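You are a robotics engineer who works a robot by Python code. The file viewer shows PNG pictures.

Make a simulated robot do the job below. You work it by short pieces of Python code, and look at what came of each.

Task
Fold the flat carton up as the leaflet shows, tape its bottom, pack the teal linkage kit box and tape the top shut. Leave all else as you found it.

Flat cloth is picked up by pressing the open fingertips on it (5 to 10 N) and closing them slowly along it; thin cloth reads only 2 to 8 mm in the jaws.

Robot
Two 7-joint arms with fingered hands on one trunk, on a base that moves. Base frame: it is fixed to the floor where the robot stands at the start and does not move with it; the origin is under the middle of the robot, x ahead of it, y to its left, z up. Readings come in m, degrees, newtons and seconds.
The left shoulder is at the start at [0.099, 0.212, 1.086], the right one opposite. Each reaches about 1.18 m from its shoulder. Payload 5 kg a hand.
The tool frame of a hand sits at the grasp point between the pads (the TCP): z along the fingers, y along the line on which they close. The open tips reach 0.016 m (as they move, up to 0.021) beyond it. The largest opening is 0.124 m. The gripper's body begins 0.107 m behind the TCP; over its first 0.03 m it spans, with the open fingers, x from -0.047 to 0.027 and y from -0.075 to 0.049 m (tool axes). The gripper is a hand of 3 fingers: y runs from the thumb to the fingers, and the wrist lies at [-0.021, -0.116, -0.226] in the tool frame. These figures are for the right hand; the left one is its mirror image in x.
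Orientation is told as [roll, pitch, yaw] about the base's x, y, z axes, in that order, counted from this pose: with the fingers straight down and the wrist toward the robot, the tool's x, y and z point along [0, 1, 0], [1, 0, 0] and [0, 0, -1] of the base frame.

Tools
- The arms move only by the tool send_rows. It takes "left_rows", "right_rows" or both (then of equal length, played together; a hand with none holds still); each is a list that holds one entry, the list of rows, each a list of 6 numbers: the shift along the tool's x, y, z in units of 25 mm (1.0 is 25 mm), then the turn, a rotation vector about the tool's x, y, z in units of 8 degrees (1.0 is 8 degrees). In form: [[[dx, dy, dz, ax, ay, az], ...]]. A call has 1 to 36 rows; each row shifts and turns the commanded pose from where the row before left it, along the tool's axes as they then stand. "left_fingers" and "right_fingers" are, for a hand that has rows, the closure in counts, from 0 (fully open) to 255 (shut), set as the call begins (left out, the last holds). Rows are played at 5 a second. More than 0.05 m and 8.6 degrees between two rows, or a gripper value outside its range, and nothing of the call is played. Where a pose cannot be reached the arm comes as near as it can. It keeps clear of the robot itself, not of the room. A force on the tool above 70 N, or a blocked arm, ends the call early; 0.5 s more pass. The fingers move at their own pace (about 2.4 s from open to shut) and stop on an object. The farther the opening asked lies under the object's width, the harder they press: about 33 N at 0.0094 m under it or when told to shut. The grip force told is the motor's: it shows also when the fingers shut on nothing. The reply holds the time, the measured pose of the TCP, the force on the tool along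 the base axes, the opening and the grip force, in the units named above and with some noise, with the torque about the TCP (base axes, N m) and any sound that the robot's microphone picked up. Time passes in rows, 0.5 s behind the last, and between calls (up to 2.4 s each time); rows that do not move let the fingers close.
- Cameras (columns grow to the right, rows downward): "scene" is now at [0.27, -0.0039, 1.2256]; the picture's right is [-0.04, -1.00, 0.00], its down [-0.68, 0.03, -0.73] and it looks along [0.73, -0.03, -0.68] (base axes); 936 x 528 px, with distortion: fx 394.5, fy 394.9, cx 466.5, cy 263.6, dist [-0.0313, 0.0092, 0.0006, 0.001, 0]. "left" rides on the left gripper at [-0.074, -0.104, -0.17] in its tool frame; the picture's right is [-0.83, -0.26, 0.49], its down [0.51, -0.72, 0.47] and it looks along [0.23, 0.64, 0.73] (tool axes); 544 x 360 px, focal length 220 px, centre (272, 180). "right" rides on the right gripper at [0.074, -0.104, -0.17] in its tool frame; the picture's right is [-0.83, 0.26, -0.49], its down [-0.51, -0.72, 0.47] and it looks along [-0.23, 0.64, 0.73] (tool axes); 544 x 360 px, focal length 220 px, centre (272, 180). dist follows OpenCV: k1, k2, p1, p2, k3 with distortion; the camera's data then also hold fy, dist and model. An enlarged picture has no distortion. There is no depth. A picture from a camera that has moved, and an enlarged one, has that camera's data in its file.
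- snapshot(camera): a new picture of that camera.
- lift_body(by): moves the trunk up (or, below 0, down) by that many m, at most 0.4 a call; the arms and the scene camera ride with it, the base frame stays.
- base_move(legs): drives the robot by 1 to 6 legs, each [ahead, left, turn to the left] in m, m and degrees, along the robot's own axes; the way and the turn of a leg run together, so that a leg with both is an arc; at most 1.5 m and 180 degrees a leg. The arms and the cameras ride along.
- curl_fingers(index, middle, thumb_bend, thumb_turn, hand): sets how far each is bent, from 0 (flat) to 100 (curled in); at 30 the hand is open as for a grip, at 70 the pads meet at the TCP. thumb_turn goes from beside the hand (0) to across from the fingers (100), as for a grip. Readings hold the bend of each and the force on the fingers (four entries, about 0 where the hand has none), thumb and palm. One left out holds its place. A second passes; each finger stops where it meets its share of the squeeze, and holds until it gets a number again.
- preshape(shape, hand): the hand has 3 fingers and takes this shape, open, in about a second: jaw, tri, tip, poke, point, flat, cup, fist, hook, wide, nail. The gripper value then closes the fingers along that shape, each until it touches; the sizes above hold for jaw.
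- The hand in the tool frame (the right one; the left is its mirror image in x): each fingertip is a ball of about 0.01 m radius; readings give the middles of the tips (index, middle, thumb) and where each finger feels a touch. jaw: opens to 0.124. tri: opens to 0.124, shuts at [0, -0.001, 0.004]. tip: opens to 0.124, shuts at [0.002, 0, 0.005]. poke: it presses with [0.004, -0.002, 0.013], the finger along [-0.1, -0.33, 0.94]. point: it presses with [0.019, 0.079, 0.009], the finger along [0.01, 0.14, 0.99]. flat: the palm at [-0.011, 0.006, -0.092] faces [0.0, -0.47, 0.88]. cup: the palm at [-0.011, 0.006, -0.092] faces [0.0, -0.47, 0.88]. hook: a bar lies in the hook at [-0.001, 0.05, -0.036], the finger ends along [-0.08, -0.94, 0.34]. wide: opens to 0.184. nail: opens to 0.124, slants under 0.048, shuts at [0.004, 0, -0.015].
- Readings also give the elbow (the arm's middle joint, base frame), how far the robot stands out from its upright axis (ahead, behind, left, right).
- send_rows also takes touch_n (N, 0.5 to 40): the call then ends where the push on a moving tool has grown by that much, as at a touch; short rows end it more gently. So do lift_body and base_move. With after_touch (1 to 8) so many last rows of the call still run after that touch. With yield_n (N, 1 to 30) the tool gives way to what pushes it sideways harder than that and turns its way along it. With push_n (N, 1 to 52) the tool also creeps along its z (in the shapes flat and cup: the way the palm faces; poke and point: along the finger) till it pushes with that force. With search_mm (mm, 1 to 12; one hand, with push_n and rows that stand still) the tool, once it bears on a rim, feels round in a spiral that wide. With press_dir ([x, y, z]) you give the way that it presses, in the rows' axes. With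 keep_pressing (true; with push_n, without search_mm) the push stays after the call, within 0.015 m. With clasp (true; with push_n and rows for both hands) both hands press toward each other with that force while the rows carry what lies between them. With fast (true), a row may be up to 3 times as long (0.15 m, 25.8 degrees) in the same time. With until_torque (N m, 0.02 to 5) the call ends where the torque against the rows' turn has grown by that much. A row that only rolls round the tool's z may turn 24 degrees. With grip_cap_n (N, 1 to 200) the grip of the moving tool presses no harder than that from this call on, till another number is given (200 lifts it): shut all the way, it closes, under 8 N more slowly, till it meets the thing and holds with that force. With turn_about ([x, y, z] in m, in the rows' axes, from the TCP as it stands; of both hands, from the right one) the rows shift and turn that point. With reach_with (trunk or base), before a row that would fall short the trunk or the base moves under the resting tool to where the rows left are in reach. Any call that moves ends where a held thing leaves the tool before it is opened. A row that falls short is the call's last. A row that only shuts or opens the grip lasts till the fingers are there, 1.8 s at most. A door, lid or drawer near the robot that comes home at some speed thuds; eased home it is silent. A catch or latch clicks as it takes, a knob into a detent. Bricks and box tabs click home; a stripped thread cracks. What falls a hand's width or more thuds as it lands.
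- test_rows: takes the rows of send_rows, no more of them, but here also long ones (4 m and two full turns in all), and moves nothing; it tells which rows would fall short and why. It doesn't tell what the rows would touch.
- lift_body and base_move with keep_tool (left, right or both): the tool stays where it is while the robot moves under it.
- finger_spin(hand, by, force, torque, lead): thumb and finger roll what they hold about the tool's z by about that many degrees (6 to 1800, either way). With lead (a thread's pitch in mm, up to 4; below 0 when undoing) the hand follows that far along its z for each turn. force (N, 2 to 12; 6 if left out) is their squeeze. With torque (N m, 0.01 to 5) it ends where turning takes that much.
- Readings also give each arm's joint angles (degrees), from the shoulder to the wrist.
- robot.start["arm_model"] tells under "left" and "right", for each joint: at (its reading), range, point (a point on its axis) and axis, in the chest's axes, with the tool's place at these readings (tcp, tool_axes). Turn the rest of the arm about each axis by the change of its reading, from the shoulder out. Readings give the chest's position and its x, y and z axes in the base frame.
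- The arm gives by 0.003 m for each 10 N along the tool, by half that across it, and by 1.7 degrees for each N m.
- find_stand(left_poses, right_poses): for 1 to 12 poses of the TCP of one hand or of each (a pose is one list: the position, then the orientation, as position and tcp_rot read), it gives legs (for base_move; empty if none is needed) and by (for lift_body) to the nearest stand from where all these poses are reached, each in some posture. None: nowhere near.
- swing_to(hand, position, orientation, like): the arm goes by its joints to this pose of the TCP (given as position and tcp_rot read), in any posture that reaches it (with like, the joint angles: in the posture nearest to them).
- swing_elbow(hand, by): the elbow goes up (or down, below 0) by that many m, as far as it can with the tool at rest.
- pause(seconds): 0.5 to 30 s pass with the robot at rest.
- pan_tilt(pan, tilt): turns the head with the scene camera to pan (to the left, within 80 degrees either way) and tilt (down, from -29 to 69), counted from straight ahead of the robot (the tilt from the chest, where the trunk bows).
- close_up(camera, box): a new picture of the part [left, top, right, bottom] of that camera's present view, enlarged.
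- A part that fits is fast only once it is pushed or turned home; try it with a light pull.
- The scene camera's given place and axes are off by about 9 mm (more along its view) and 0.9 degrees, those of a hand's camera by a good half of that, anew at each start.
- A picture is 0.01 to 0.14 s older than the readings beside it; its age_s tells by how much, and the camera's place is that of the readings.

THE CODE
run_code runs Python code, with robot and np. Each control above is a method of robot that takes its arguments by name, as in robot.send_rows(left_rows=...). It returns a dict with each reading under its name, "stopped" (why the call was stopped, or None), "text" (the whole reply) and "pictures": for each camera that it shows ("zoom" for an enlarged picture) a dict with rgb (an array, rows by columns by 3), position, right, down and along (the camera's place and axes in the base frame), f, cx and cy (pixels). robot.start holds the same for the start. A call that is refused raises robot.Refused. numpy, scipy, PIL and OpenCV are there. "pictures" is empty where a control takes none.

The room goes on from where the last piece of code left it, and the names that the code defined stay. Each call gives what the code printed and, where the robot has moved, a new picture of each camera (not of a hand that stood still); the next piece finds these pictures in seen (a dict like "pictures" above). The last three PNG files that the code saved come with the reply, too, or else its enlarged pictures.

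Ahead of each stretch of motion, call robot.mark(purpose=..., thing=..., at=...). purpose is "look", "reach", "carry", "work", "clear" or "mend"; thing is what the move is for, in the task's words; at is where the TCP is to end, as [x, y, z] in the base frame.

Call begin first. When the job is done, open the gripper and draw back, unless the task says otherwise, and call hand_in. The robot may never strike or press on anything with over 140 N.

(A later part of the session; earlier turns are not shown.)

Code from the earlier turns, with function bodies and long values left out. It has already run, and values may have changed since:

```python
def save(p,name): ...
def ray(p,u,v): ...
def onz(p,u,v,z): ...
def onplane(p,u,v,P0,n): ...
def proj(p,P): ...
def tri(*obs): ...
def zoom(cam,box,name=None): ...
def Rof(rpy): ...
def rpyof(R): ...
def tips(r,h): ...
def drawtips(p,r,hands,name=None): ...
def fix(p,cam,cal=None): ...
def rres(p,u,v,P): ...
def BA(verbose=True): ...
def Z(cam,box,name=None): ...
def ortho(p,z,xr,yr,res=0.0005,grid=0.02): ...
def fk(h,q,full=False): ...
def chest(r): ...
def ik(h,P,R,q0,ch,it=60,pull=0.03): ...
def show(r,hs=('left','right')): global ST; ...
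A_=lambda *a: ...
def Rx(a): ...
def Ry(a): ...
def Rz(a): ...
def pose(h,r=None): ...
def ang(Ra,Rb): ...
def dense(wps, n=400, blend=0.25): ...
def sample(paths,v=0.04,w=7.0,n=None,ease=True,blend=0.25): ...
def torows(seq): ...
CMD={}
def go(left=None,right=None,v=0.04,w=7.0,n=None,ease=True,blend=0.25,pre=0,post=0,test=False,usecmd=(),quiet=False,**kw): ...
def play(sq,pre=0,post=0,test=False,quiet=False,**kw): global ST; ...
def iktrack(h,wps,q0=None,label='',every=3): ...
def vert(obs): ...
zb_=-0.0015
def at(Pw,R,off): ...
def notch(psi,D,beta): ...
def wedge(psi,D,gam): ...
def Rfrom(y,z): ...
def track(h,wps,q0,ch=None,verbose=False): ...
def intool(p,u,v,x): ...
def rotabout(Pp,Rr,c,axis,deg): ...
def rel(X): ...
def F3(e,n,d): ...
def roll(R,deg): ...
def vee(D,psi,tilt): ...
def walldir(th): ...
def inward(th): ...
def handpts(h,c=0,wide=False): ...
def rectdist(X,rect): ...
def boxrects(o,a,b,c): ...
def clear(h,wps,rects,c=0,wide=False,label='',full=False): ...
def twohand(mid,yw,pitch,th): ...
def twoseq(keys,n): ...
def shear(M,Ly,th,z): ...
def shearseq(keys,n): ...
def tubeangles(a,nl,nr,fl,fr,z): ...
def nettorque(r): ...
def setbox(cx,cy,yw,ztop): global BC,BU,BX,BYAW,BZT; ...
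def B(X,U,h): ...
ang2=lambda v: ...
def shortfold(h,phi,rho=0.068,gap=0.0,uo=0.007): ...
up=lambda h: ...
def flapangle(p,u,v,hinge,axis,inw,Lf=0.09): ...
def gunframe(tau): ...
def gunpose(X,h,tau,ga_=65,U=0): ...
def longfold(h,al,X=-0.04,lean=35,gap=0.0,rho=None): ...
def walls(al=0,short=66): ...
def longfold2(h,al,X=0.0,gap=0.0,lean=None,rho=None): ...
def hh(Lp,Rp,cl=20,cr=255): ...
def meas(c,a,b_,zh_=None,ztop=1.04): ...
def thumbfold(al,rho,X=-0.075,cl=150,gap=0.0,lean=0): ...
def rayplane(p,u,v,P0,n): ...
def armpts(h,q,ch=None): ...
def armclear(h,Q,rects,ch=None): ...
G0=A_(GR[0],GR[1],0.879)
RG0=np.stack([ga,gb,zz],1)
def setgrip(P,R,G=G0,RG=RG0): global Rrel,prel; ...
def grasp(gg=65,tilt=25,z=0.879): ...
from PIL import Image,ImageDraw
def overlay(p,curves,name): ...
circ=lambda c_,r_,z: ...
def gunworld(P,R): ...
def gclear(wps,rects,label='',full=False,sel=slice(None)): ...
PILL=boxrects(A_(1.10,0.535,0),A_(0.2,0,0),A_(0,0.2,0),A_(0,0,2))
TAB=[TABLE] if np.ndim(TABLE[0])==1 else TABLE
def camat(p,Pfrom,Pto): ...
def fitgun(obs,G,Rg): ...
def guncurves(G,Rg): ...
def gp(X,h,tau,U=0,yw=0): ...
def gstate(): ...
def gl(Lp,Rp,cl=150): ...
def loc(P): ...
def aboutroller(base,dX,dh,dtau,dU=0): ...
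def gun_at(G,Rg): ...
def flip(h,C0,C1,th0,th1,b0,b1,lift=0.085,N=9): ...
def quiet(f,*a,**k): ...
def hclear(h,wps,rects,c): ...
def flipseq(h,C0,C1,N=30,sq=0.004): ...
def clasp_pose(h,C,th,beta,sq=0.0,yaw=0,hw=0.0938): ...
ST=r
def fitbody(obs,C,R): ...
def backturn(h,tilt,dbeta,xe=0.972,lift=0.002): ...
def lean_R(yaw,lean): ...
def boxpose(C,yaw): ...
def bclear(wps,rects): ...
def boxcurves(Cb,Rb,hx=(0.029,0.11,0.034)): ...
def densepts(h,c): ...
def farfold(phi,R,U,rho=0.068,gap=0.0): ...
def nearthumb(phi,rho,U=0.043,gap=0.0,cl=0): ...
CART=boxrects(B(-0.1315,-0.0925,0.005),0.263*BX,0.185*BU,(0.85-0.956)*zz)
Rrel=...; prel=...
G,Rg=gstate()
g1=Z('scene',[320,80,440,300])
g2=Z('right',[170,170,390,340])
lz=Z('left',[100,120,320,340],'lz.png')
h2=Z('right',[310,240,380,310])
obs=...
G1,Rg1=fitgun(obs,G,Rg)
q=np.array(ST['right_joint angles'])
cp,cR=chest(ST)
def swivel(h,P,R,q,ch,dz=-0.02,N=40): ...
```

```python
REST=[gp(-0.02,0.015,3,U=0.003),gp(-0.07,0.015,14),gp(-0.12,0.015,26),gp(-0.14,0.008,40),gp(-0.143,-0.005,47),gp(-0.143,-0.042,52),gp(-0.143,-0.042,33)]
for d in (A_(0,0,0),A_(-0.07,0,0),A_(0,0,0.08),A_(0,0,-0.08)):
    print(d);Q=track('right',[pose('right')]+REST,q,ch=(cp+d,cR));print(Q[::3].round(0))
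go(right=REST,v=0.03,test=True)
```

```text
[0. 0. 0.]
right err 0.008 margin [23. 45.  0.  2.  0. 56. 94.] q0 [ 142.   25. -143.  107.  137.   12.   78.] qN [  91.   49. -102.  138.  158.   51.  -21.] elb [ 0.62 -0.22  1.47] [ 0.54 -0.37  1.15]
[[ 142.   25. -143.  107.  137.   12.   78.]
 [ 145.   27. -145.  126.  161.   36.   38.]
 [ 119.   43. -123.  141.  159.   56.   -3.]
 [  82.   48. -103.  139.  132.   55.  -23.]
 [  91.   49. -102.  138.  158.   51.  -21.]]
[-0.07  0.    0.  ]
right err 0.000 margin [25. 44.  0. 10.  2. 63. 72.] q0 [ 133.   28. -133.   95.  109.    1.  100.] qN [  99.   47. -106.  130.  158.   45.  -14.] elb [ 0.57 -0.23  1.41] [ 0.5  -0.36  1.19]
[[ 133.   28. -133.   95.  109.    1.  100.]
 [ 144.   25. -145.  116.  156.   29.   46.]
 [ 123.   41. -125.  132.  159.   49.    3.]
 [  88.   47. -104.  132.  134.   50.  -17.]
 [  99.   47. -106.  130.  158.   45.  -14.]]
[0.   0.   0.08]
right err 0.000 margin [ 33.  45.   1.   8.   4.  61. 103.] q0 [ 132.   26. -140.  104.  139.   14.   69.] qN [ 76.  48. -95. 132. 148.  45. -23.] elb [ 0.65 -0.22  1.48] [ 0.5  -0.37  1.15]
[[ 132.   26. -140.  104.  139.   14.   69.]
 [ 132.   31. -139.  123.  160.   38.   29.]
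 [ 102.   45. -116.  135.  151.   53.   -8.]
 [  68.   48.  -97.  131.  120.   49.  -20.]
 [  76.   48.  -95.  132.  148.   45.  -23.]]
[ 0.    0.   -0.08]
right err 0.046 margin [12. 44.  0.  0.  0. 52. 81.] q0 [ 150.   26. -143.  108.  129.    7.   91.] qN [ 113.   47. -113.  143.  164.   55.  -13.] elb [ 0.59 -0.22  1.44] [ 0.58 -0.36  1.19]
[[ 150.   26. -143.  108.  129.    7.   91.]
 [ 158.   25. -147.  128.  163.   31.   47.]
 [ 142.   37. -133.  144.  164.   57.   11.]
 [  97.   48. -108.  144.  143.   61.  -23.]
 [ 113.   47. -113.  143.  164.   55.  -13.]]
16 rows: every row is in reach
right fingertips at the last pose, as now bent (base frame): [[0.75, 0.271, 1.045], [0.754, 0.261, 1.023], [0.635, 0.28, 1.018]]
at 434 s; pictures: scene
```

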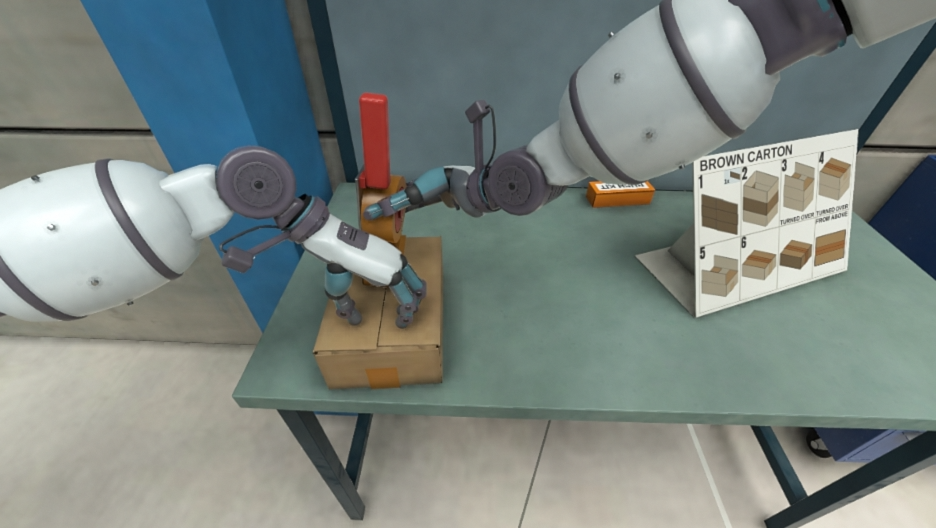

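```python
P,R=pose('right')
for dd in (A_(-0.08,0,0),A_(-0.11,0,0),A_(-0.10,-0.04,0)):
    qq=q.copy()
    for u in np.linspace(0,1,12): qq,e,a,pw=ik('right',P,R,qq,(cp+u*dd,cR),it=8)
    print(dd,qq.round(0),pw[3].round(2))
    for o in swivel('right',P,R,qq,(cp+dd,cR),N=24)[::4]: print('   ',o)
```

```text
[-0.08  0.    0.  ] [ 131.   29. -129.   93.  117.   -2.   90.] [ 0.56 -0.24  1.39]
    (array([ 130.,   29., -129.,   93.,  111.,   -2.,   95.]), array([ 0.56, -0.24,  1.39]), np.float64(0.0))
    (array([ 124.,   33., -119.,   93.,   91.,   -9.,  110.]), array([ 0.56, -0.26,  1.35]), np.float64(0.0))
    (array([109.,  37., -97.,  93.,  82., -23., 106.]), array([ 0.55, -0.29,  1.25]), np.float64(0.0))
    (array([ 93.,  36., -74.,  93.,  75., -37., 101.]), array([ 0.53, -0.28,  1.15]), np.float64(0.0))
    (array([ 79.,  29., -53.,  93.,  67., -50.,  94.]), array([ 0.51, -0.24,  1.06]), np.float64(0.0))
    (array([ 68.,  18., -33.,  93.,  58., -65.,  85.]), array([ 0.49, -0.17,  0.98]), np.float64(0.0))
[-0.11  0.    0.  ] [ 124.   30. -120.   88.  116.   -8.   85.] [ 0.54 -0.25  1.35]
    (array([ 123.,   31., -118.,   88.,  111.,  -10.,   90.]), array([ 0.54, -0.25,  1.34]), np.float64(0.0))
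    (array([ 111.,   34., -100.,   88.,   92.,  -21.,   98.]), array([ 0.53, -0.27,  1.27]), np.float64(0.0))
    (array([ 97.,  34., -78.,  88.,  81., -34.,  96.]), array([ 0.52, -0.27,  1.17]), np.float64(0.0))
    (array([ 83.,  29., -56.,  88.,  71., -48.,  91.]), array([ 0.5 , -0.24,  1.08]), np.float64(0.0))
    (array([ 71.,  19., -36.,  88.,  61., -62.,  83.]), array([ 0.48, -0.17,  1.  ]), np.float64(0.0))
    (array([ 64.,   5., -17.,  88.,  48., -75.,  73.]), array([ 0.46, -0.07,  0.95]), np.float64(0.0))
[-0.1  -0.04  0.  ] [ 129.   24. -128.   89.  119.   -2.   90.] [ 0.56 -0.24  1.39]
    (array([ 129.,   24., -127.,   89.,  113.,   -3.,   96.]), array([ 0.56, -0.24,  1.39]), np.float64(0.0))
    (array([ 122.,   28., -117.,   89.,   92.,  -10.,  110.]), array([ 0.56, -0.27,  1.34]), np.float64(0.0))
    (array([108.,  31., -95.,  89.,  81., -24., 107.]), array([ 0.55, -0.29,  1.24]), np.float64(0.0))
    (array([ 93.,  30., -73.,  89.,  73., -38., 101.]), array([ 0.53, -0.28,  1.14]), np.float64(0.0))
    (array([ 79.,  24., -51.,  89.,  64., -52.,  93.]), array([ 0.51, -0.24,  1.05]), np.float64(0.0))
    (array([ 69.,  12., -32.,  89.,  54., -66.,  83.]), array([ 0.48, -0.16,  0.98]), np.float64(0.0))
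at 434 s; pictures: none, as the robot has not moved
```

```python
robot.mark(purpose='work',thing='tape the carton top',at=pose('right')[0].round(3).tolist())
r=robot.base_move(legs=[[-0.11,0,0]],keep_tool='both');ST=r;show(r);print(r['robot x, y, heading'])
G,Rg=gstate()
if ST['right_joint angles'][5]<-3:
    r=robot.swing_elbow(hand='right',by=1.10-ST['right_elbow'][2]);ST=r;show(r);G,Rg=gstate()
h2=Z('right',[260,200,440,340]);overlay(h2,guncurves(G,Rg),'h2.png')
```

```text
t 437.4 stopped: None
left [0.7677, 0.274, 0.9711] [-0.4, 0.0, -89.9] F [-2.2, 0.9, 19.2] M [0.12, 0.23, 0.0] w 0.051 g 0.1 ff [8.7, 0.0, 0.0, 0.0, 10.8, 0.0] q [93.4, 43.3, -72.1, 93.8, 102.2, -68.2, -46.2] elb [0.4698, 0.6936, 1.1654]
right [0.9106, 0.2667, 1.0734] [68.8, 26.7, -5.9] F [-0.6, 0.2, -0.2] M [0.01, 0.3, -0.02] w 0.1034 g 32.8 ff [18.5, 10.9, 0.0, 0.1, 29.3, 0.0] q [125.0, 29.9, -120.6, 88.1, 116.7, -8.3, 85.4] elb [0.5374, -0.2465, 1.35]
left_touch : [[-0.0142, 0.0364, 0.0158], None, [-0.0061, -0.0423, 0.0157]]
right_touch : [[0.008, 0.0521, 0.0062], [-0.0129, 0.053, 0.0054], [0.0015, -0.052, 0.0035]]
[0.0561, 0.1756, 0.1]
roller X 0.0001 U 0.0083 h 0.0185 tau -3.1
t 439.8 stopped: None
left [0.7702, 0.2748, 0.9711] [-0.5, 0.0, -89.9] F [0.9, -0.3, 2.6] M [0.0, 0.02, 0.04] w 0.0501 g 0.1 ff [1.4, 0.0, 0.0, 0.0, 1.6, 0.0] q [93.2, 43.3, -71.9, 93.7, 102.2, -68.3, -46.3] elb [0.4711, 0.6912, 1.1642]
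right [0.9113, 0.2668, 1.073] [68.6, 27.0, -6.0] F [-0.2, 0.3, 0.5] M [-0.04, 0.27, -0.01] w 0.1035 g 32.9 ff [18.3, 10.5, 0.0, 0.0, 28.9, 0.0] q [85.9, 30.4, -61.2, 88.0, 73.5, -44.8, 92.5] elb [0.5042, -0.2475, 1.1026]
left_touch : [[-0.0126, 0.0366, 0.0162], None, [-0.0049, -0.0425, 0.0154]]
right_touch : [[0.0071, 0.0515, 0.0056], [-0.0144, 0.0532, 0.0041], [0.0011, -0.0527, 0.003]]
roller X 0.0002 U 0.0081 h 0.0184 tau -3.4
at 440 s; pictures: scene, h2.png
```

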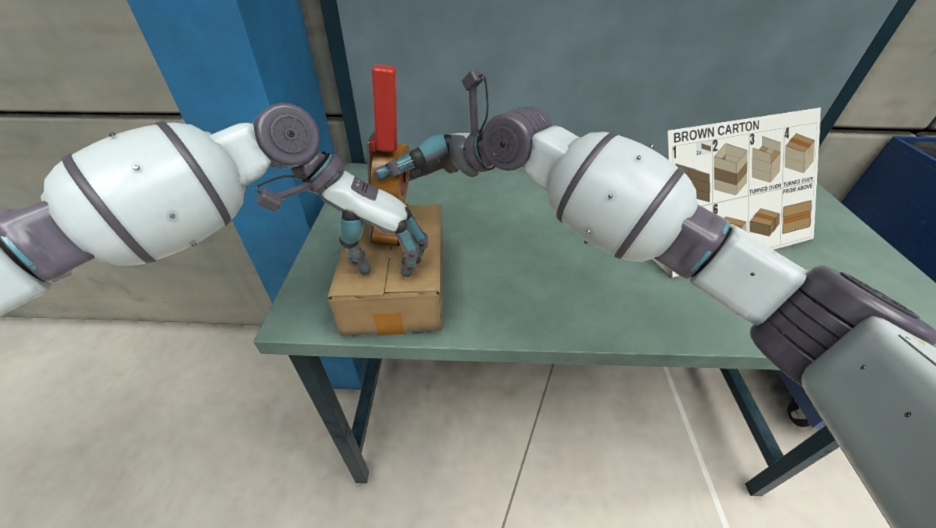

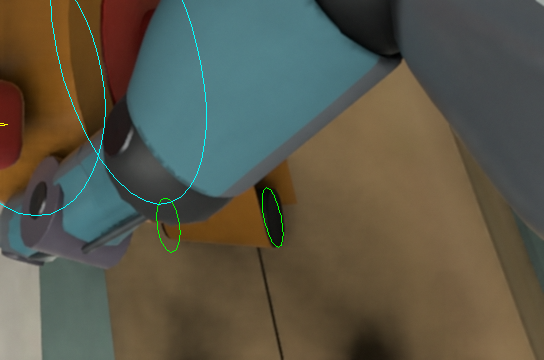

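```python
Pl,Rl=pose('left');RL=Rof([0,0,-88])
s1=sample({'left':[(Pl,Rl),(B(-0.088,0.03,0.05),Rl),(B(-0.08,0.13,0.055),RL)]},n=7)['left']
r1=sample({'right':[pose('right'),gp(-0.006,0.0148,0,U=0.006)]},n=7)['right']
print([int(1000*gl(a,b_)) for a,b_ in zip(s1,r1)],[int(1000*hh(a,b_,cl=150,cr=20)[0]) for a,b_ in zip(s1,r1)])
robot.mark(purpose='work',thing='tape the carton top',at=r1[-1][0].round(3).tolist())
r=play({'left':s1,'right':r1},post=2);G,Rg=gstate()
h3=Z('scene',[310,50,470,310]);overlay(h3,guncurves(G,Rg),'h3.png');h2=Z('right',[260,200,440,340]);overlay(h2,guncurves(G,Rg),'h2.png')
```

```text
[32, 34, 39, 38, 41, 36, 38, 42] [25, 26, 31, 32, 40, 54, 64, 70]
9 rows
t 442.4 stopped: None
left [0.7659, 0.4037, 1.0051] [0.2, 0.2, -88.1] F [0.0, -0.3, -0.3] M [-0.01, -0.02, 0.0] w 0.0502 g 0.1 ff [0.0, 0.1, 0.1, 0.0, 0.0, 0.0] q [93.0, 53.9, -67.6, 94.0, 107.6, -73.4, -53.8] elb [0.4101, 0.7566, 1.1879]
right [0.899, 0.2747, 1.0748] [64.2, 23.3, -7.4] F [1.4, -0.3, 5.0] M [-0.01, 0.39, 0.0] w 0.1031 g 33.1 ff [18.0, 11.8, 0.1, 0.1, 31.6, 0.1] q [87.3, 30.7, -62.7, 91.1, 67.7, -46.7, 95.2] elb [0.5089, -0.2527, 1.111]
left_mean force : [0.08, 0.2, -0.11]
right_mean force : [0.66, 0.2, 4.81]
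right_touch : [[0.0081, 0.052, 0.0062], [-0.0132, 0.0529, 0.0036], [0.0008, -0.0536, 0.0042]]
left joints allow a turn about the tool's z of : [130.0, -200.0]
right joints allow a turn about the tool's z of : [140.0, -30.0]
heard : rip
roller X -0.0062 U 0.0074 h 0.0159 tau -0.2
at 442 s; pictures: scene, right, left, h3.png, h2.png
```

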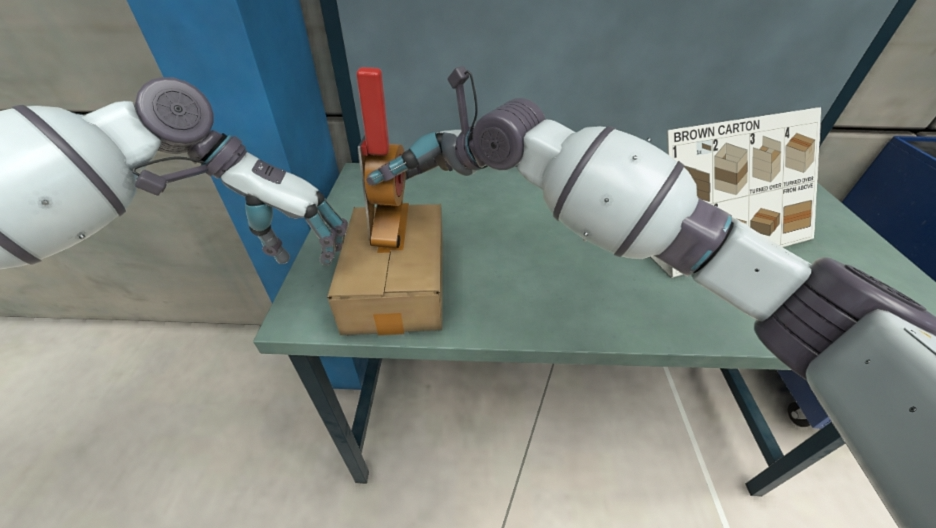

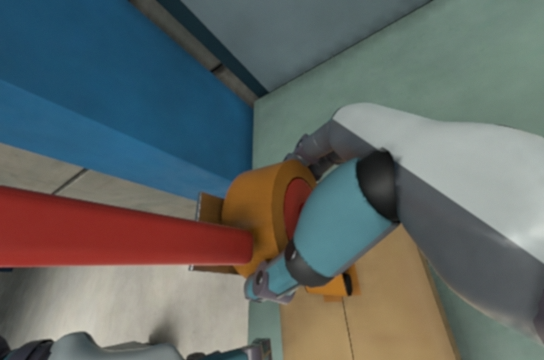

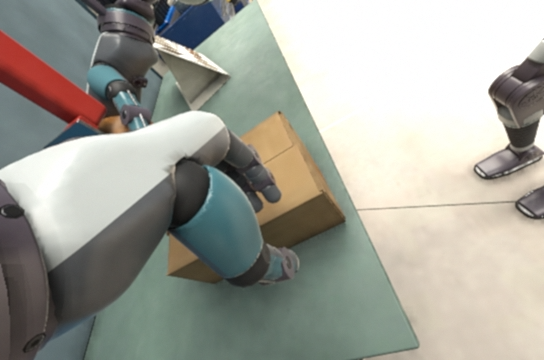

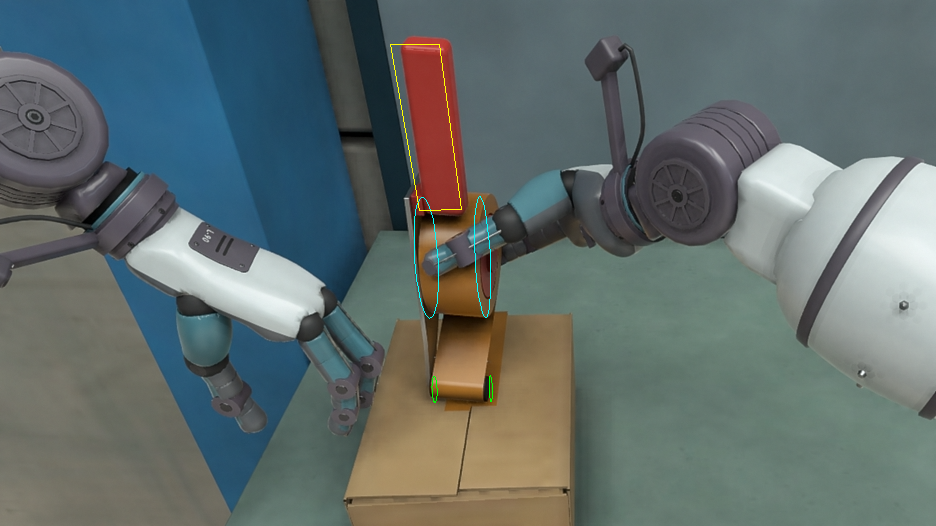

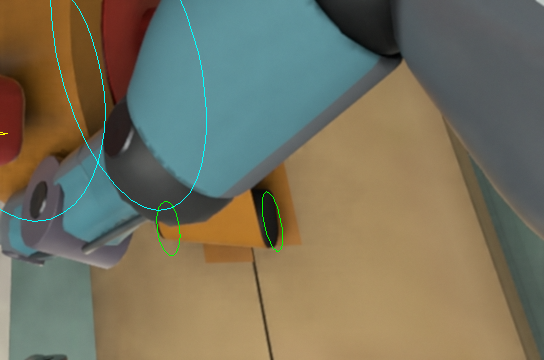

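```python
s2=sample({'left':[CMD['left'],(B(-0.02,0.14,0.055),RL),(B(0.06,0.12,0.055),RL),(B(0.07,0.01,0.045),RL),(B(0.07,0,0.0135),RL)],
           'right':[CMD['right'],gp(-0.022,0.015,3,U=0.006,yw=5),gp(-0.07,0.0155,14,U=0.003,yw=5),gp(-0.116,0.016,25,U=0.0,yw=4)]},n=17)
print([int(1000*gl(a,b_)) for a,b_ in zip(s2['left'],s2['right'])],[int(1000*hh(a,b_,cl=150,cr=20)[0]) for a,b_ in zip(s2['left'],s2['right'])])
Q=track('left',[s2['left'][0],s2['left'][8],s2['left'][-1]],ST['left_joint angles']);print(min(armclear('left',Q,PILL)))
robot.mark(purpose='work',thing='tape the carton top',at=s2['right'][-1][0].round(3).tolist())
r=play(s2,post=2)
G,Rg=gstate()
h3=Z('scene',[280,110,470,345]);overlay(h3,guncurves(G,Rg),'h3.png')
g2=Z('right',[170,170,390,340]);overlay(g2,guncurves(G,Rg),'g2.png');lz=Z('left',[240,20,544,290]);overlay(lz,guncurves(G,Rg),'lz.png')
```

```text
[42, 37, 31, 34, 32, 31, 26, 22, 24, 29, 34, 43, 54, 65, 76, 79, 75, 74] [70, 67, 62, 61, 63, 70, 59, 48, 44, 36, 27, 27, 28, 34, 44, 56, 64, 69]
left err 0.000 margin [ 74.  51.  83.  50.  58.  33. 107.] q0 [ 90.  53. -63.  94. 106. -76. -53.] qN [ 94.  28. -64.  63.  98. -77. -60.] elb [0.41 0.75 1.17] [0.54 0.58 1.15]
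(118, 5)
19 rows
t 446.8 stopped: None
left [0.9153, 0.2738, 0.9708] [0.2, 0.0, -88.0] F [1.2, 1.2, 13.0] M [-0.03, 0.05, 0.01] w 0.0527 g 0.1 ff [6.2, 1.1, 0.0, 0.0, 5.5, 0.1] q [97.6, 28.9, -70.7, 63.3, 104.1, -74.0, -60.2] elb [0.536, 0.592, 1.1747]
right [0.7386, 0.2672, 1.0895] [67.2, -2.8, -2.5] F [0.7, 0.2, 3.5] M [-0.09, -0.11, -0.02] w 0.1035 g 32.6 ff [19.6, 10.5, 0.0, 0.0, 28.9, 0.0] q [70.6, 40.3, -56.7, 120.5, 33.1, -38.4, 103.9] elb [0.4143, -0.3238, 1.0343]
left_mean force : [0.94, 1.55, 12.91]
left_touch : [[-0.0149, 0.0359, 0.0158], [0.0098, 0.0338, 0.0156], [-0.0046, -0.0423, 0.0157]]
right_mean force : [0.77, 0.09, 3.31]
right_touch : [[0.0091, 0.0534, 0.0067], [-0.0125, 0.0527, 0.0041], [0.0008, -0.0516, 0.0031]]
left joints allow a turn about the tool's z of : [70.0, -150.0]
right joints allow a turn about the tool's z of : [110.0, -360.0]
heard : rip, rip
roller X -0.1134 U -0.0010 h 0.0159 tau 26.2
at 447 s; pictures: scene, right, left, h3.png, g2.png, lz.png
```

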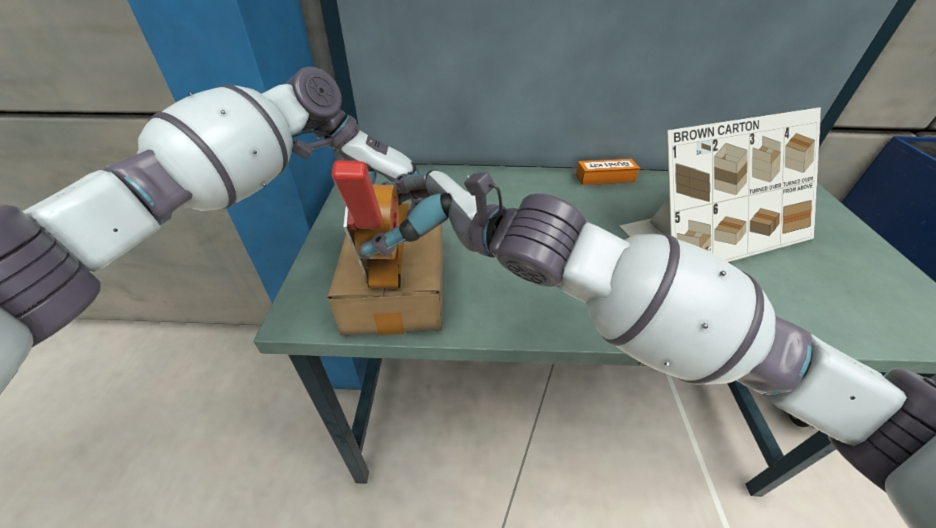

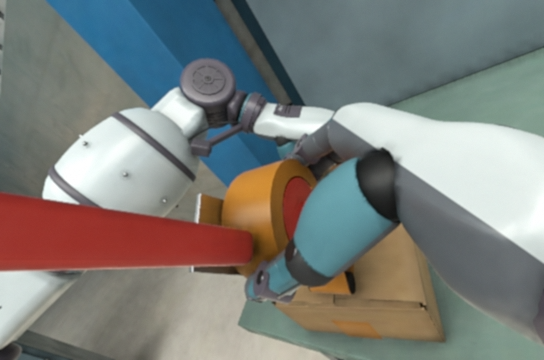

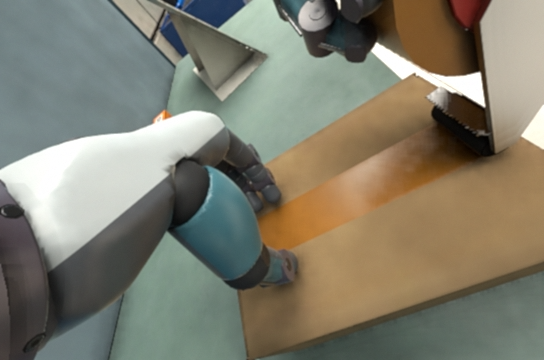

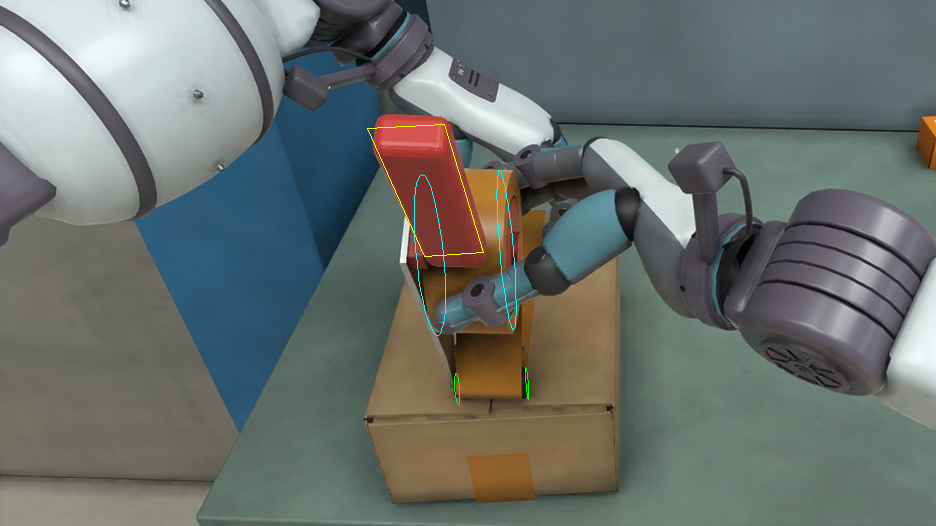

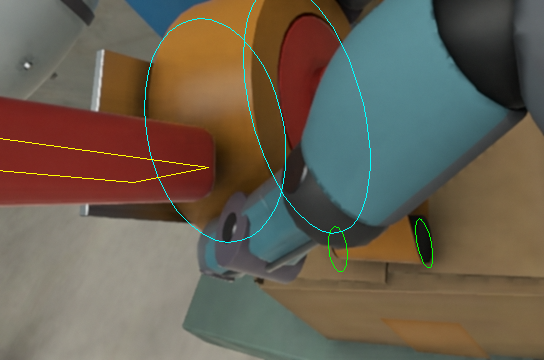

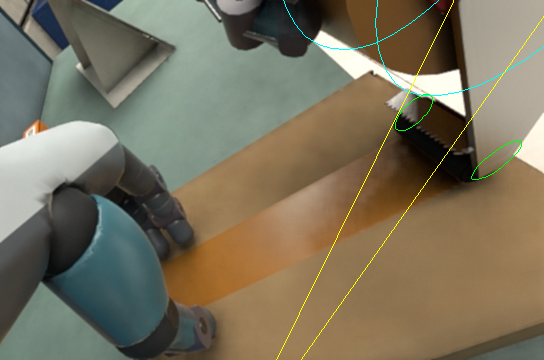

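```python
W=[gp(-0.129,0.0148,29,yw=4),gp(-0.139,0.011,36,yw=4),gp(-0.1435,0.002,43,yw=3),gp(-0.1405,-0.010,48,yw=3)]
robot.mark(purpose='work',thing='tape the carton top',at=W[-1][0].round(3).tolist())
r=go(right=W,left=[(CMD['left'][0]+A_(0,0,-0.002),CMD['left'][1])],usecmd=['right','left'],v=0.006,w=3,post=2,blend=0.3)
G,Rg=gstate()
h3=Z('scene',[280,160,470,350]);overlay(h3,guncurves(G,Rg),'h3.png')
h2=Z('right',[260,220,440,350]);overlay(h2,guncurves(G,Rg),'h2.png');lz=Z('left',[380,40,544,200],'lz.png')
```

```text
19 rows
t 450.8 stopped: None
left [0.9149, 0.2736, 0.971] [0.3, 0.0, -88.0] F [0.8, 3.3, 13.7] M [-0.08, 0.07, 0.01] w 0.0519 g 0.1 ff [8.5, 0.0, 0.0, 0.0, 4.8, 0.0] q [97.6, 29.0, -70.6, 63.4, 104.0, -74.0, -60.1] elb [0.536, 0.592, 1.1747]
right [0.6625, 0.2661, 1.0534] [70.0, -24.0, -4.3] F [-6.3, -1.1, -3.3] M [-0.05, 0.63, 0.12] w 0.1019 g 32.8 ff [15.9, 10.1, 0.0, 0.1, 32.4, 0.0] q [48.9, 38.8, -49.0, 128.0, 0.3, -26.9, 103.1] elb [0.3066, -0.3152, 0.9376]
left_mean force : [0.91, 2.52, 13.34]
left_touch : [[-0.0145, 0.0366, 0.0163], None, [-0.0046, -0.0419, 0.0163]]
right_mean force : [-6.39, -0.1, -3.26]
right_touch : [[0.008, 0.0516, 0.0059], [-0.0141, 0.0513, 0.0037], [0.0004, -0.0539, 0.0042]]
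left joints allow a turn about the tool's z of : [70.0, -230.0]
right joints allow a turn about the tool's z of : [130.0, -310.0]
heard : rip, rip
roller X -0.1444 U 0.0007 h -0.0134 tau 47.5
at 451 s; pictures: scene, right, h3.png, h2.png, lz.png
```

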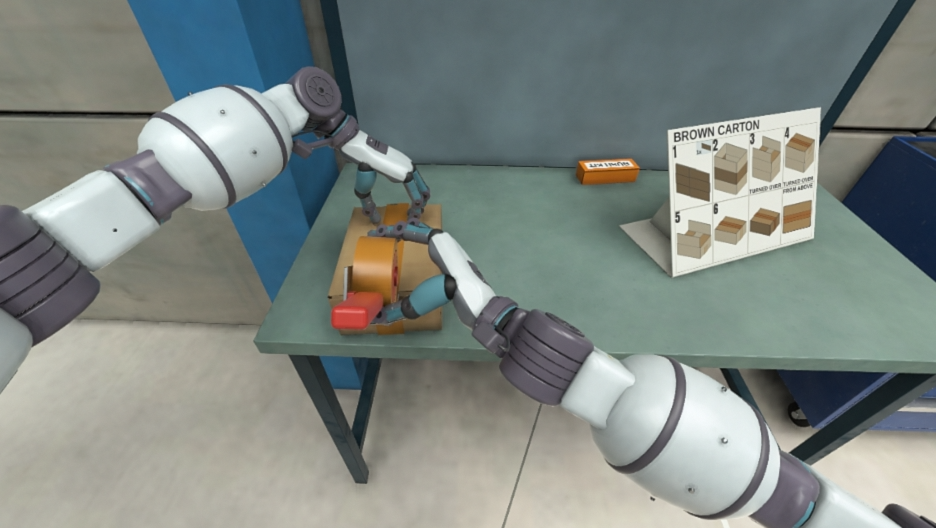

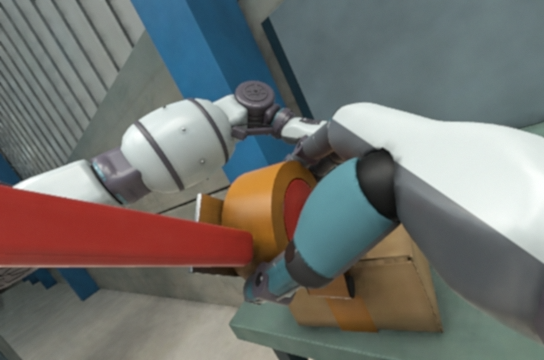

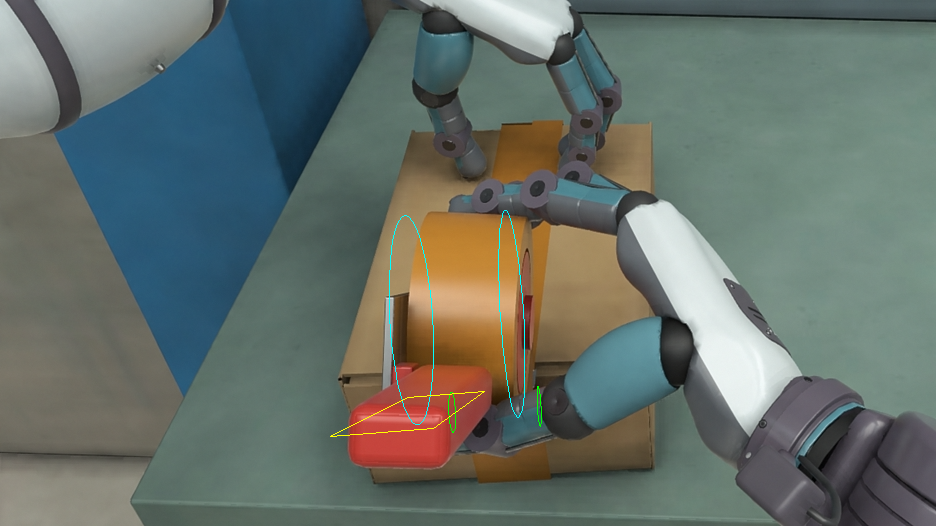

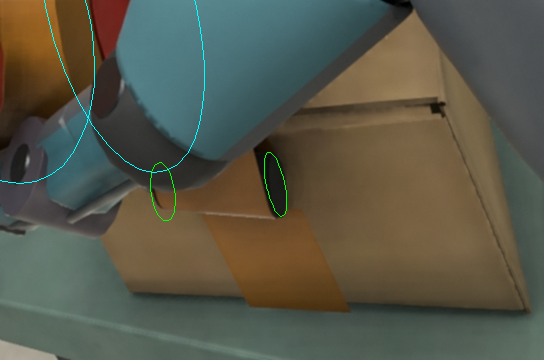

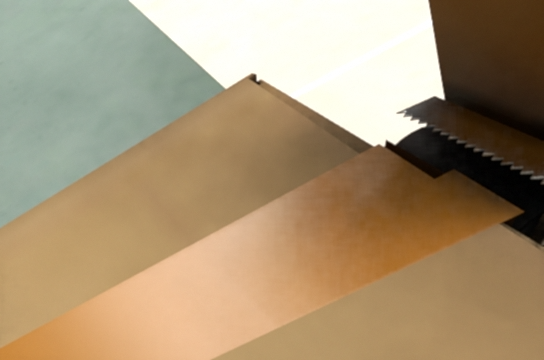

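```python
base=CMD['right']
W=[aboutroller(base,0.0005,-0.025,5)]
robot.mark(purpose='work',thing='tape the carton top',at=W[-1][0].round(3).tolist())
r=go(right=W,usecmd=['right'],v=0.006,w=3,post=2)
G,Rg=gstate()
h2=Z('right',[260,220,440,350]);overlay(h2,guncurves(G,Rg),'h2.png');lz=Z('left',[380,40,544,200],'lz.png')
```

```text
10 rows
t 452.9 stopped: None
right [0.6536, 0.2657, 1.0249] [70.4, -28.7, -4.3] F [-7.0, -0.2, -4.4] M [0.0, 0.65, 0.11] w 0.1011 g 33.2 ff [16.1, 9.1, 0.0, 0.0, 32.8, 0.0] q [42.5, 37.0, -46.6, 126.0, -6.5, -20.2, 100.9] elb [0.2693, -0.3022, 0.9092]
left_mean force : [1.07, 1.97, 13.93]
left_touch : [[-0.0132, 0.037, 0.0161], None, [-0.0059, -0.0415, 0.0167]]
right_mean force : [-6.72, -0.63, -3.4]
right_touch : [[0.0092, 0.0501, 0.0059], [-0.0131, 0.0504, 0.0042], [0.0, -0.0552, 0.0043]]
right joints allow a turn about the tool's z of : [140.0, -300.0]
heard : rip, rip
roller X -0.1440 U 0.0004 h -0.0382 tau 52.2
at 453 s; pictures: scene, right, h2.png, lz.png
```

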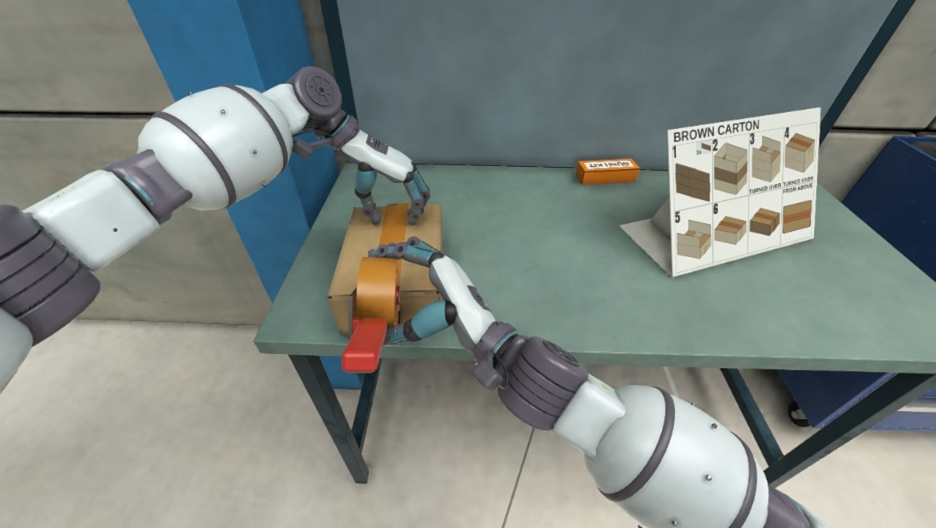

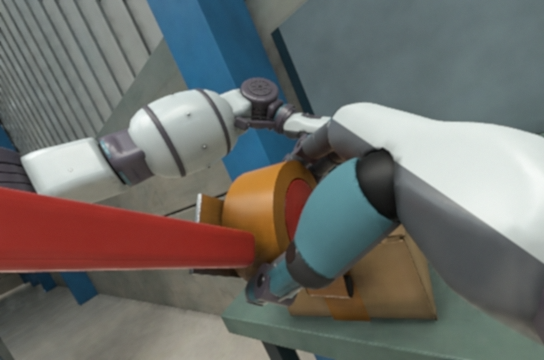

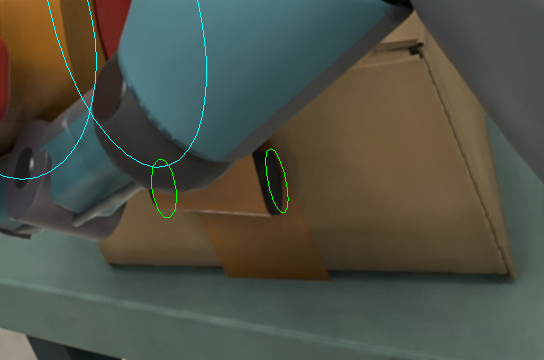

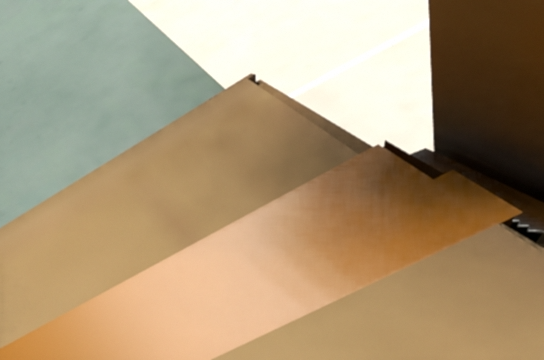

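```python
base=CMD['right']
W=[aboutroller(base,0.0,-0.014,0)]
r=go(right=W,usecmd=['right'],n=3,quiet=True);show(r,['right'])
base=CMD['right']
W=[aboutroller(base,-0.001,0.001,-10),aboutroller(base,-0.0025,0.002,-19)]
gclear([base]+W,CART,sel=slice(3,27),full=True)
robot.mark(purpose='work',thing='cut the tape on the carton top',at=W[-1][0].round(3).tolist())
r=go(right=W,usecmd=['right'],v=0.008,w=3,post=2)
G,Rg=gstate()
h2=Z('right',[260,220,440,350]);overlay(h2,guncurves(G,Rg),'h2.png')
```

```text
t 453.9 stopped: None
right [0.653, 0.2653, 1.0107] [70.3, -28.8, -4.3] F [-6.4, -0.4, -4.6] M [-0.04, 0.64, 0.08] w 0.1011 g 32.9 ff [16.2, 9.1, 0.0, 0.0, 32.2, 0.0] q [41.0, 36.4, -46.1, 124.9, -7.4, -18.6, 100.4] elb [0.2657, -0.2984, 0.9055]
left_touch : [[-0.013, 0.0365, 0.0156], None, [-0.0051, -0.0412, 0.0156]]
right_touch : [[0.0088, 0.0495, 0.0066], [-0.0126, 0.0508, 0.0036], [0.0002, -0.0548, 0.0039]]
right joints allow a turn about the tool's z of : [140.0, -300.0]
heard : snap, rip
 25(1) 23(1) 22(1) 21(1) 19(23) 17(23)
11 rows
t 456.3 stopped: None
right [0.6891, 0.2672, 1.0244] [69.0, -10.2, -3.9] F [-7.4, -0.1, -3.6] M [-0.03, 0.65, 0.22] w 0.1023 g 32.7 ff [15.4, 9.8, 0.1, 0.1, 32.4, 0.0] q [55.8, 40.2, -53.9, 124.1, 13.1, -31.6, 106.7] elb [0.341, -0.3189, 0.9692]
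left_mean force : [1.15, 1.6, 14.13]
left_touch : [[-0.0133, 0.0368, 0.0169], None, [-0.0054, -0.041, 0.016]]
right_mean force : [-7.58, -0.92, -3.47]
right_touch : [[0.0078, 0.0511, 0.0044], [-0.0137, 0.0508, 0.0035], [-0.0016, -0.0547, 0.0039]]
right joints allow a turn about the tool's z of : [120.0, -360.0]
heard : snap
roller X -0.1467 U 0.0019 h -0.0486 tau 33.7
at 456 s; pictures: scene, right, h2.png
```

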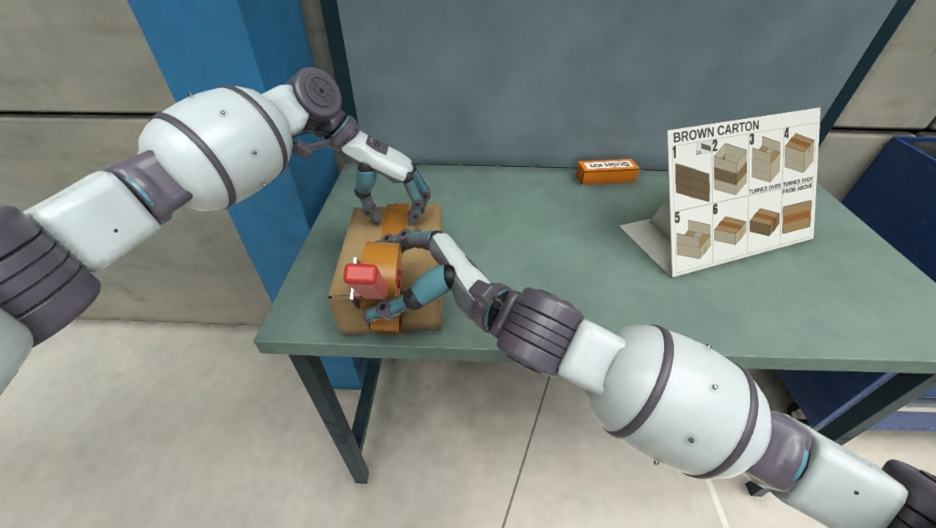

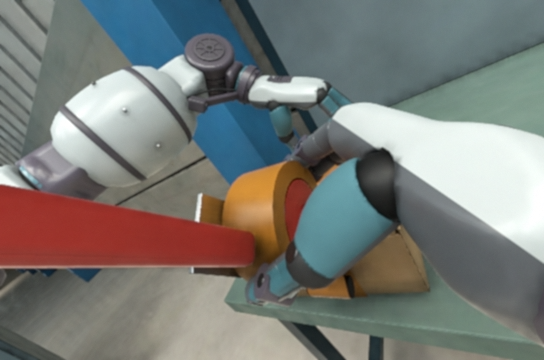

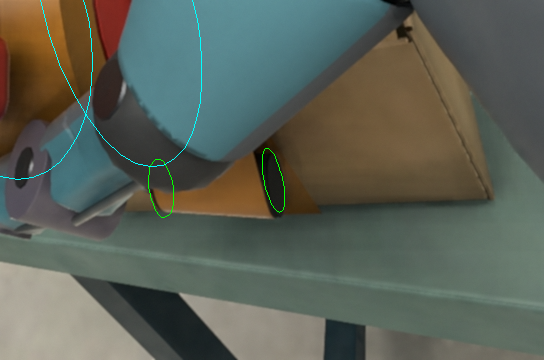

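```python
base=CMD['right']
W=[aboutroller(base,-0.025,0.003,2),aboutroller(base,-0.04,0.04,3,-0.04),aboutroller(base,-0.015,0.075,3,-0.17)]
gclear([base]+W,CART,full=True);gclear([base]+W,TAB)
Q=track('right',[base]+W,ST['right_joint angles']);print(min(armclear('right',Q,TAB)))
Pl,Rl=pose('left');LW=[(Pl+A_(0,0.005,0.04),Rl),(A_(0.80,0.42,1.06),Rof([0,0,-70])),(A_(0.68,0.47,1.08),Rof([0,0,-50]))]
Q=track('left',[(Pl,Rl)]+LW,ST['left_joint angles']);print([int(1000*gl(a,base)) for a in sample({'left':[(Pl,Rl)]+LW})['left']])
robot.mark(purpose='carry',thing='tape gun back to its place',at=W[-1][0].round(3).tolist())
sR=sample({'right':[base]+W},n=14)['right'];sL=sample({'left':[CMD['left']]+LW},n=11)['left'];sL=[sL[0]]*3+sL
r=play({'left':sL,'right':sR},post=1)
h3=Z('scene',[310,190,470,350],'h3.png');lz=Z('left',[200,20,544,300],'lz.png')
```

```text
-2(2) -1(40) 10(40) 18(40) 22(40) 25(40) 26(40) 28(40) 30(40) 33(40) 35(40) 37(1) 36(0) 36(0) 39(0) 44(0) 52(0)
 min mm 41 at pt 2 step 0/17
right err 0.000 margin [108.  58. 102.   9. 119.  79.  79.] q0 [ 49.  36. -45. 124.  21. -34.  93.] qN [ 43.  58. -30. 131.  45. -23.  83.] elb [ 0.31 -0.29  0.93] [ 0.23 -0.43  1.04]
(183, 2)
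left err 0.000 margin [ 74.  51.  83.  26.  64.  36. 112.] q0 [ 94.  28. -64.  63.  99. -77. -60.] qN [ 88.  73. -57. 118.  92. -64.  -8.] elb [0.54 0.59 1.15] [0.28 0.84 1.23]
[133, 141, 148, 137, 121, 106, 96, 92, 91, 96, 106, 113, 117]
15 rows
t 460.2 stopped: None
left [0.6797, 0.4695, 1.0811] [-0.1, 0.3, -50.3] F [-0.7, 0.4, 0.0] M [-0.03, 0.0, 0.0] w 0.0523 g 0.1 ff [0.0, 0.1, 0.0, 0.0, 0.0, 0.1] q [95.6, 74.3, -67.1, 117.8, 94.1, -61.1, -8.8] elb [0.2729, 0.8435, 1.2507]
right [0.6708, 0.0958, 1.0977] [69.1, -13.9, -4.3] F [-0.3, 0.1, -4.6] M [0.02, -0.06, 0.0] w 0.103 g 33.2 ff [17.8, 10.3, 0.0, 0.0, 28.1, 0.0] q [54.3, 65.5, -46.0, 131.3, 24.0, -16.7, 108.8] elb [0.2499, -0.4596, 1.1086]
right_touch : [[0.0082, 0.0538, 0.0061], [-0.014, 0.0529, 0.004], [0.0006, -0.0526, 0.0041]]
left joints allow a turn about the tool's z of : [170.0, -160.0]
right joints allow a turn about the tool's z of : [130.0, -360.0]
at 460 s; pictures: scene, right, left, h3.png, lz.png
```

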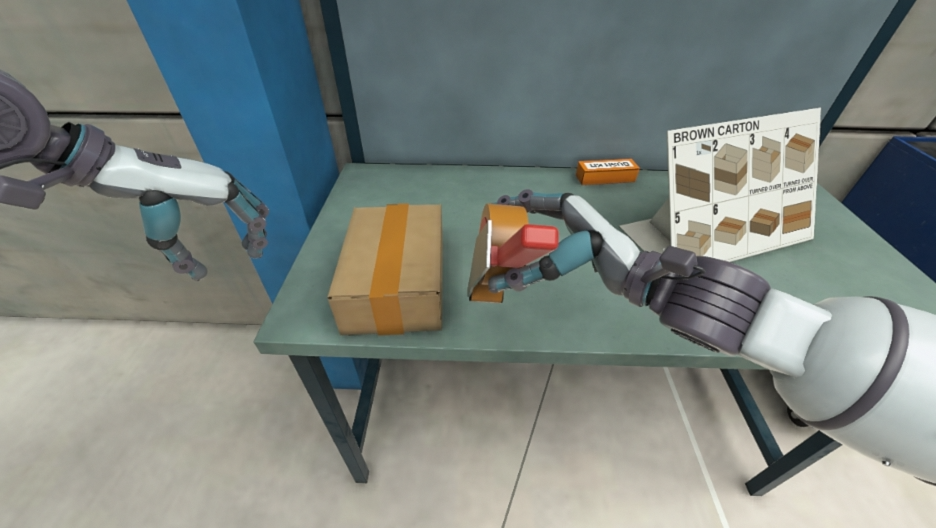

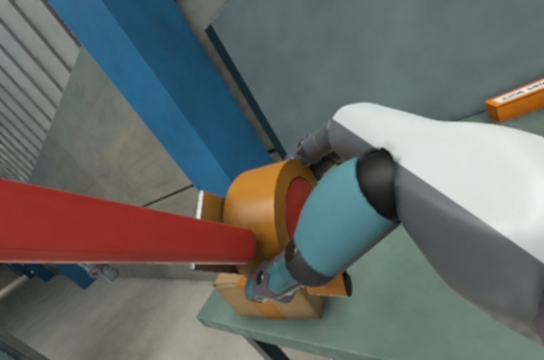

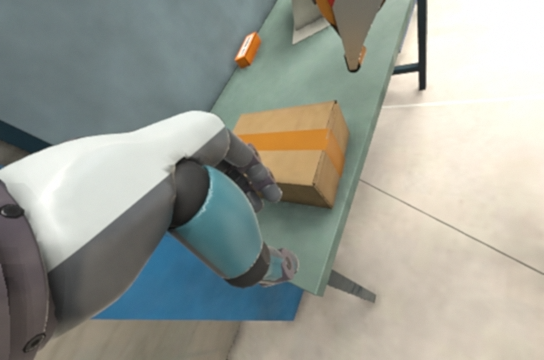

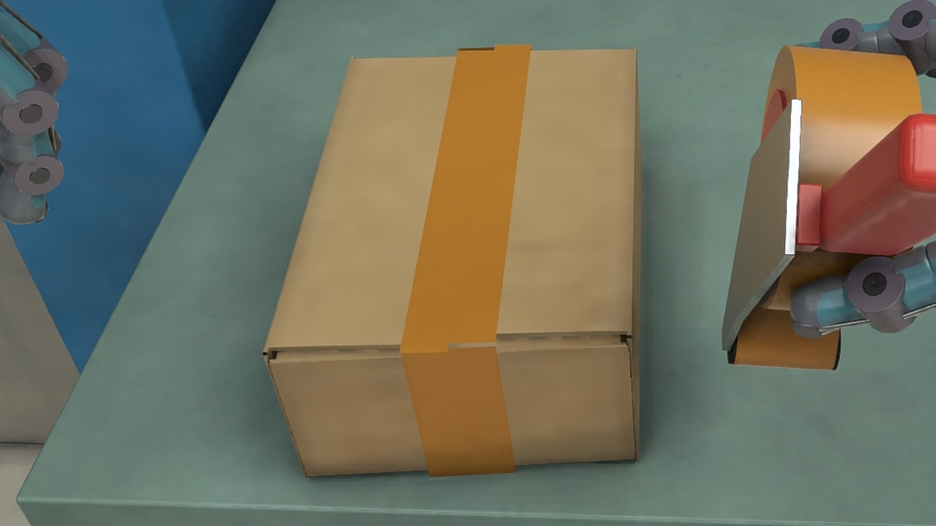

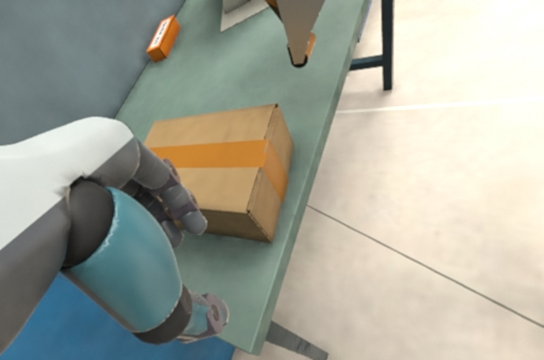

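```python
print(G0,RG0)
print(pose('right'),pose('left'))
r=robot.snapshot(camera='scene')
r2=robot.snapshot(camera='right')
from PIL import Image
Image.fromarray(r['pictures']['scene']['rgb']).save('s.png')
Image.fromarray(r2['pictures']['right']['rgb']).save('r.png')
print(r['text'])
```

```text
[ 1.1433 -0.1605  0.879 ] [[ 0.9948 -0.1021  0.    ]
 [ 0.1021  0.9948  0.    ]
 [ 0.      0.      1.    ]]
(array([0.6708, 0.0958, 1.0977]), array([[-0.197 ,  0.968 ,  0.1555],
       [ 0.3726, -0.0728,  0.9251],
       [ 0.9068,  0.2402, -0.3463]])) (array([0.6797, 0.4695, 1.0811]), array([[ 0.7694,  0.6388, -0.0047],
       [ 0.6388, -0.7694,  0.0029],
       [-0.0017, -0.0052, -1.    ]]))
taken
at 460 s; pictures: s.png, r.png
```

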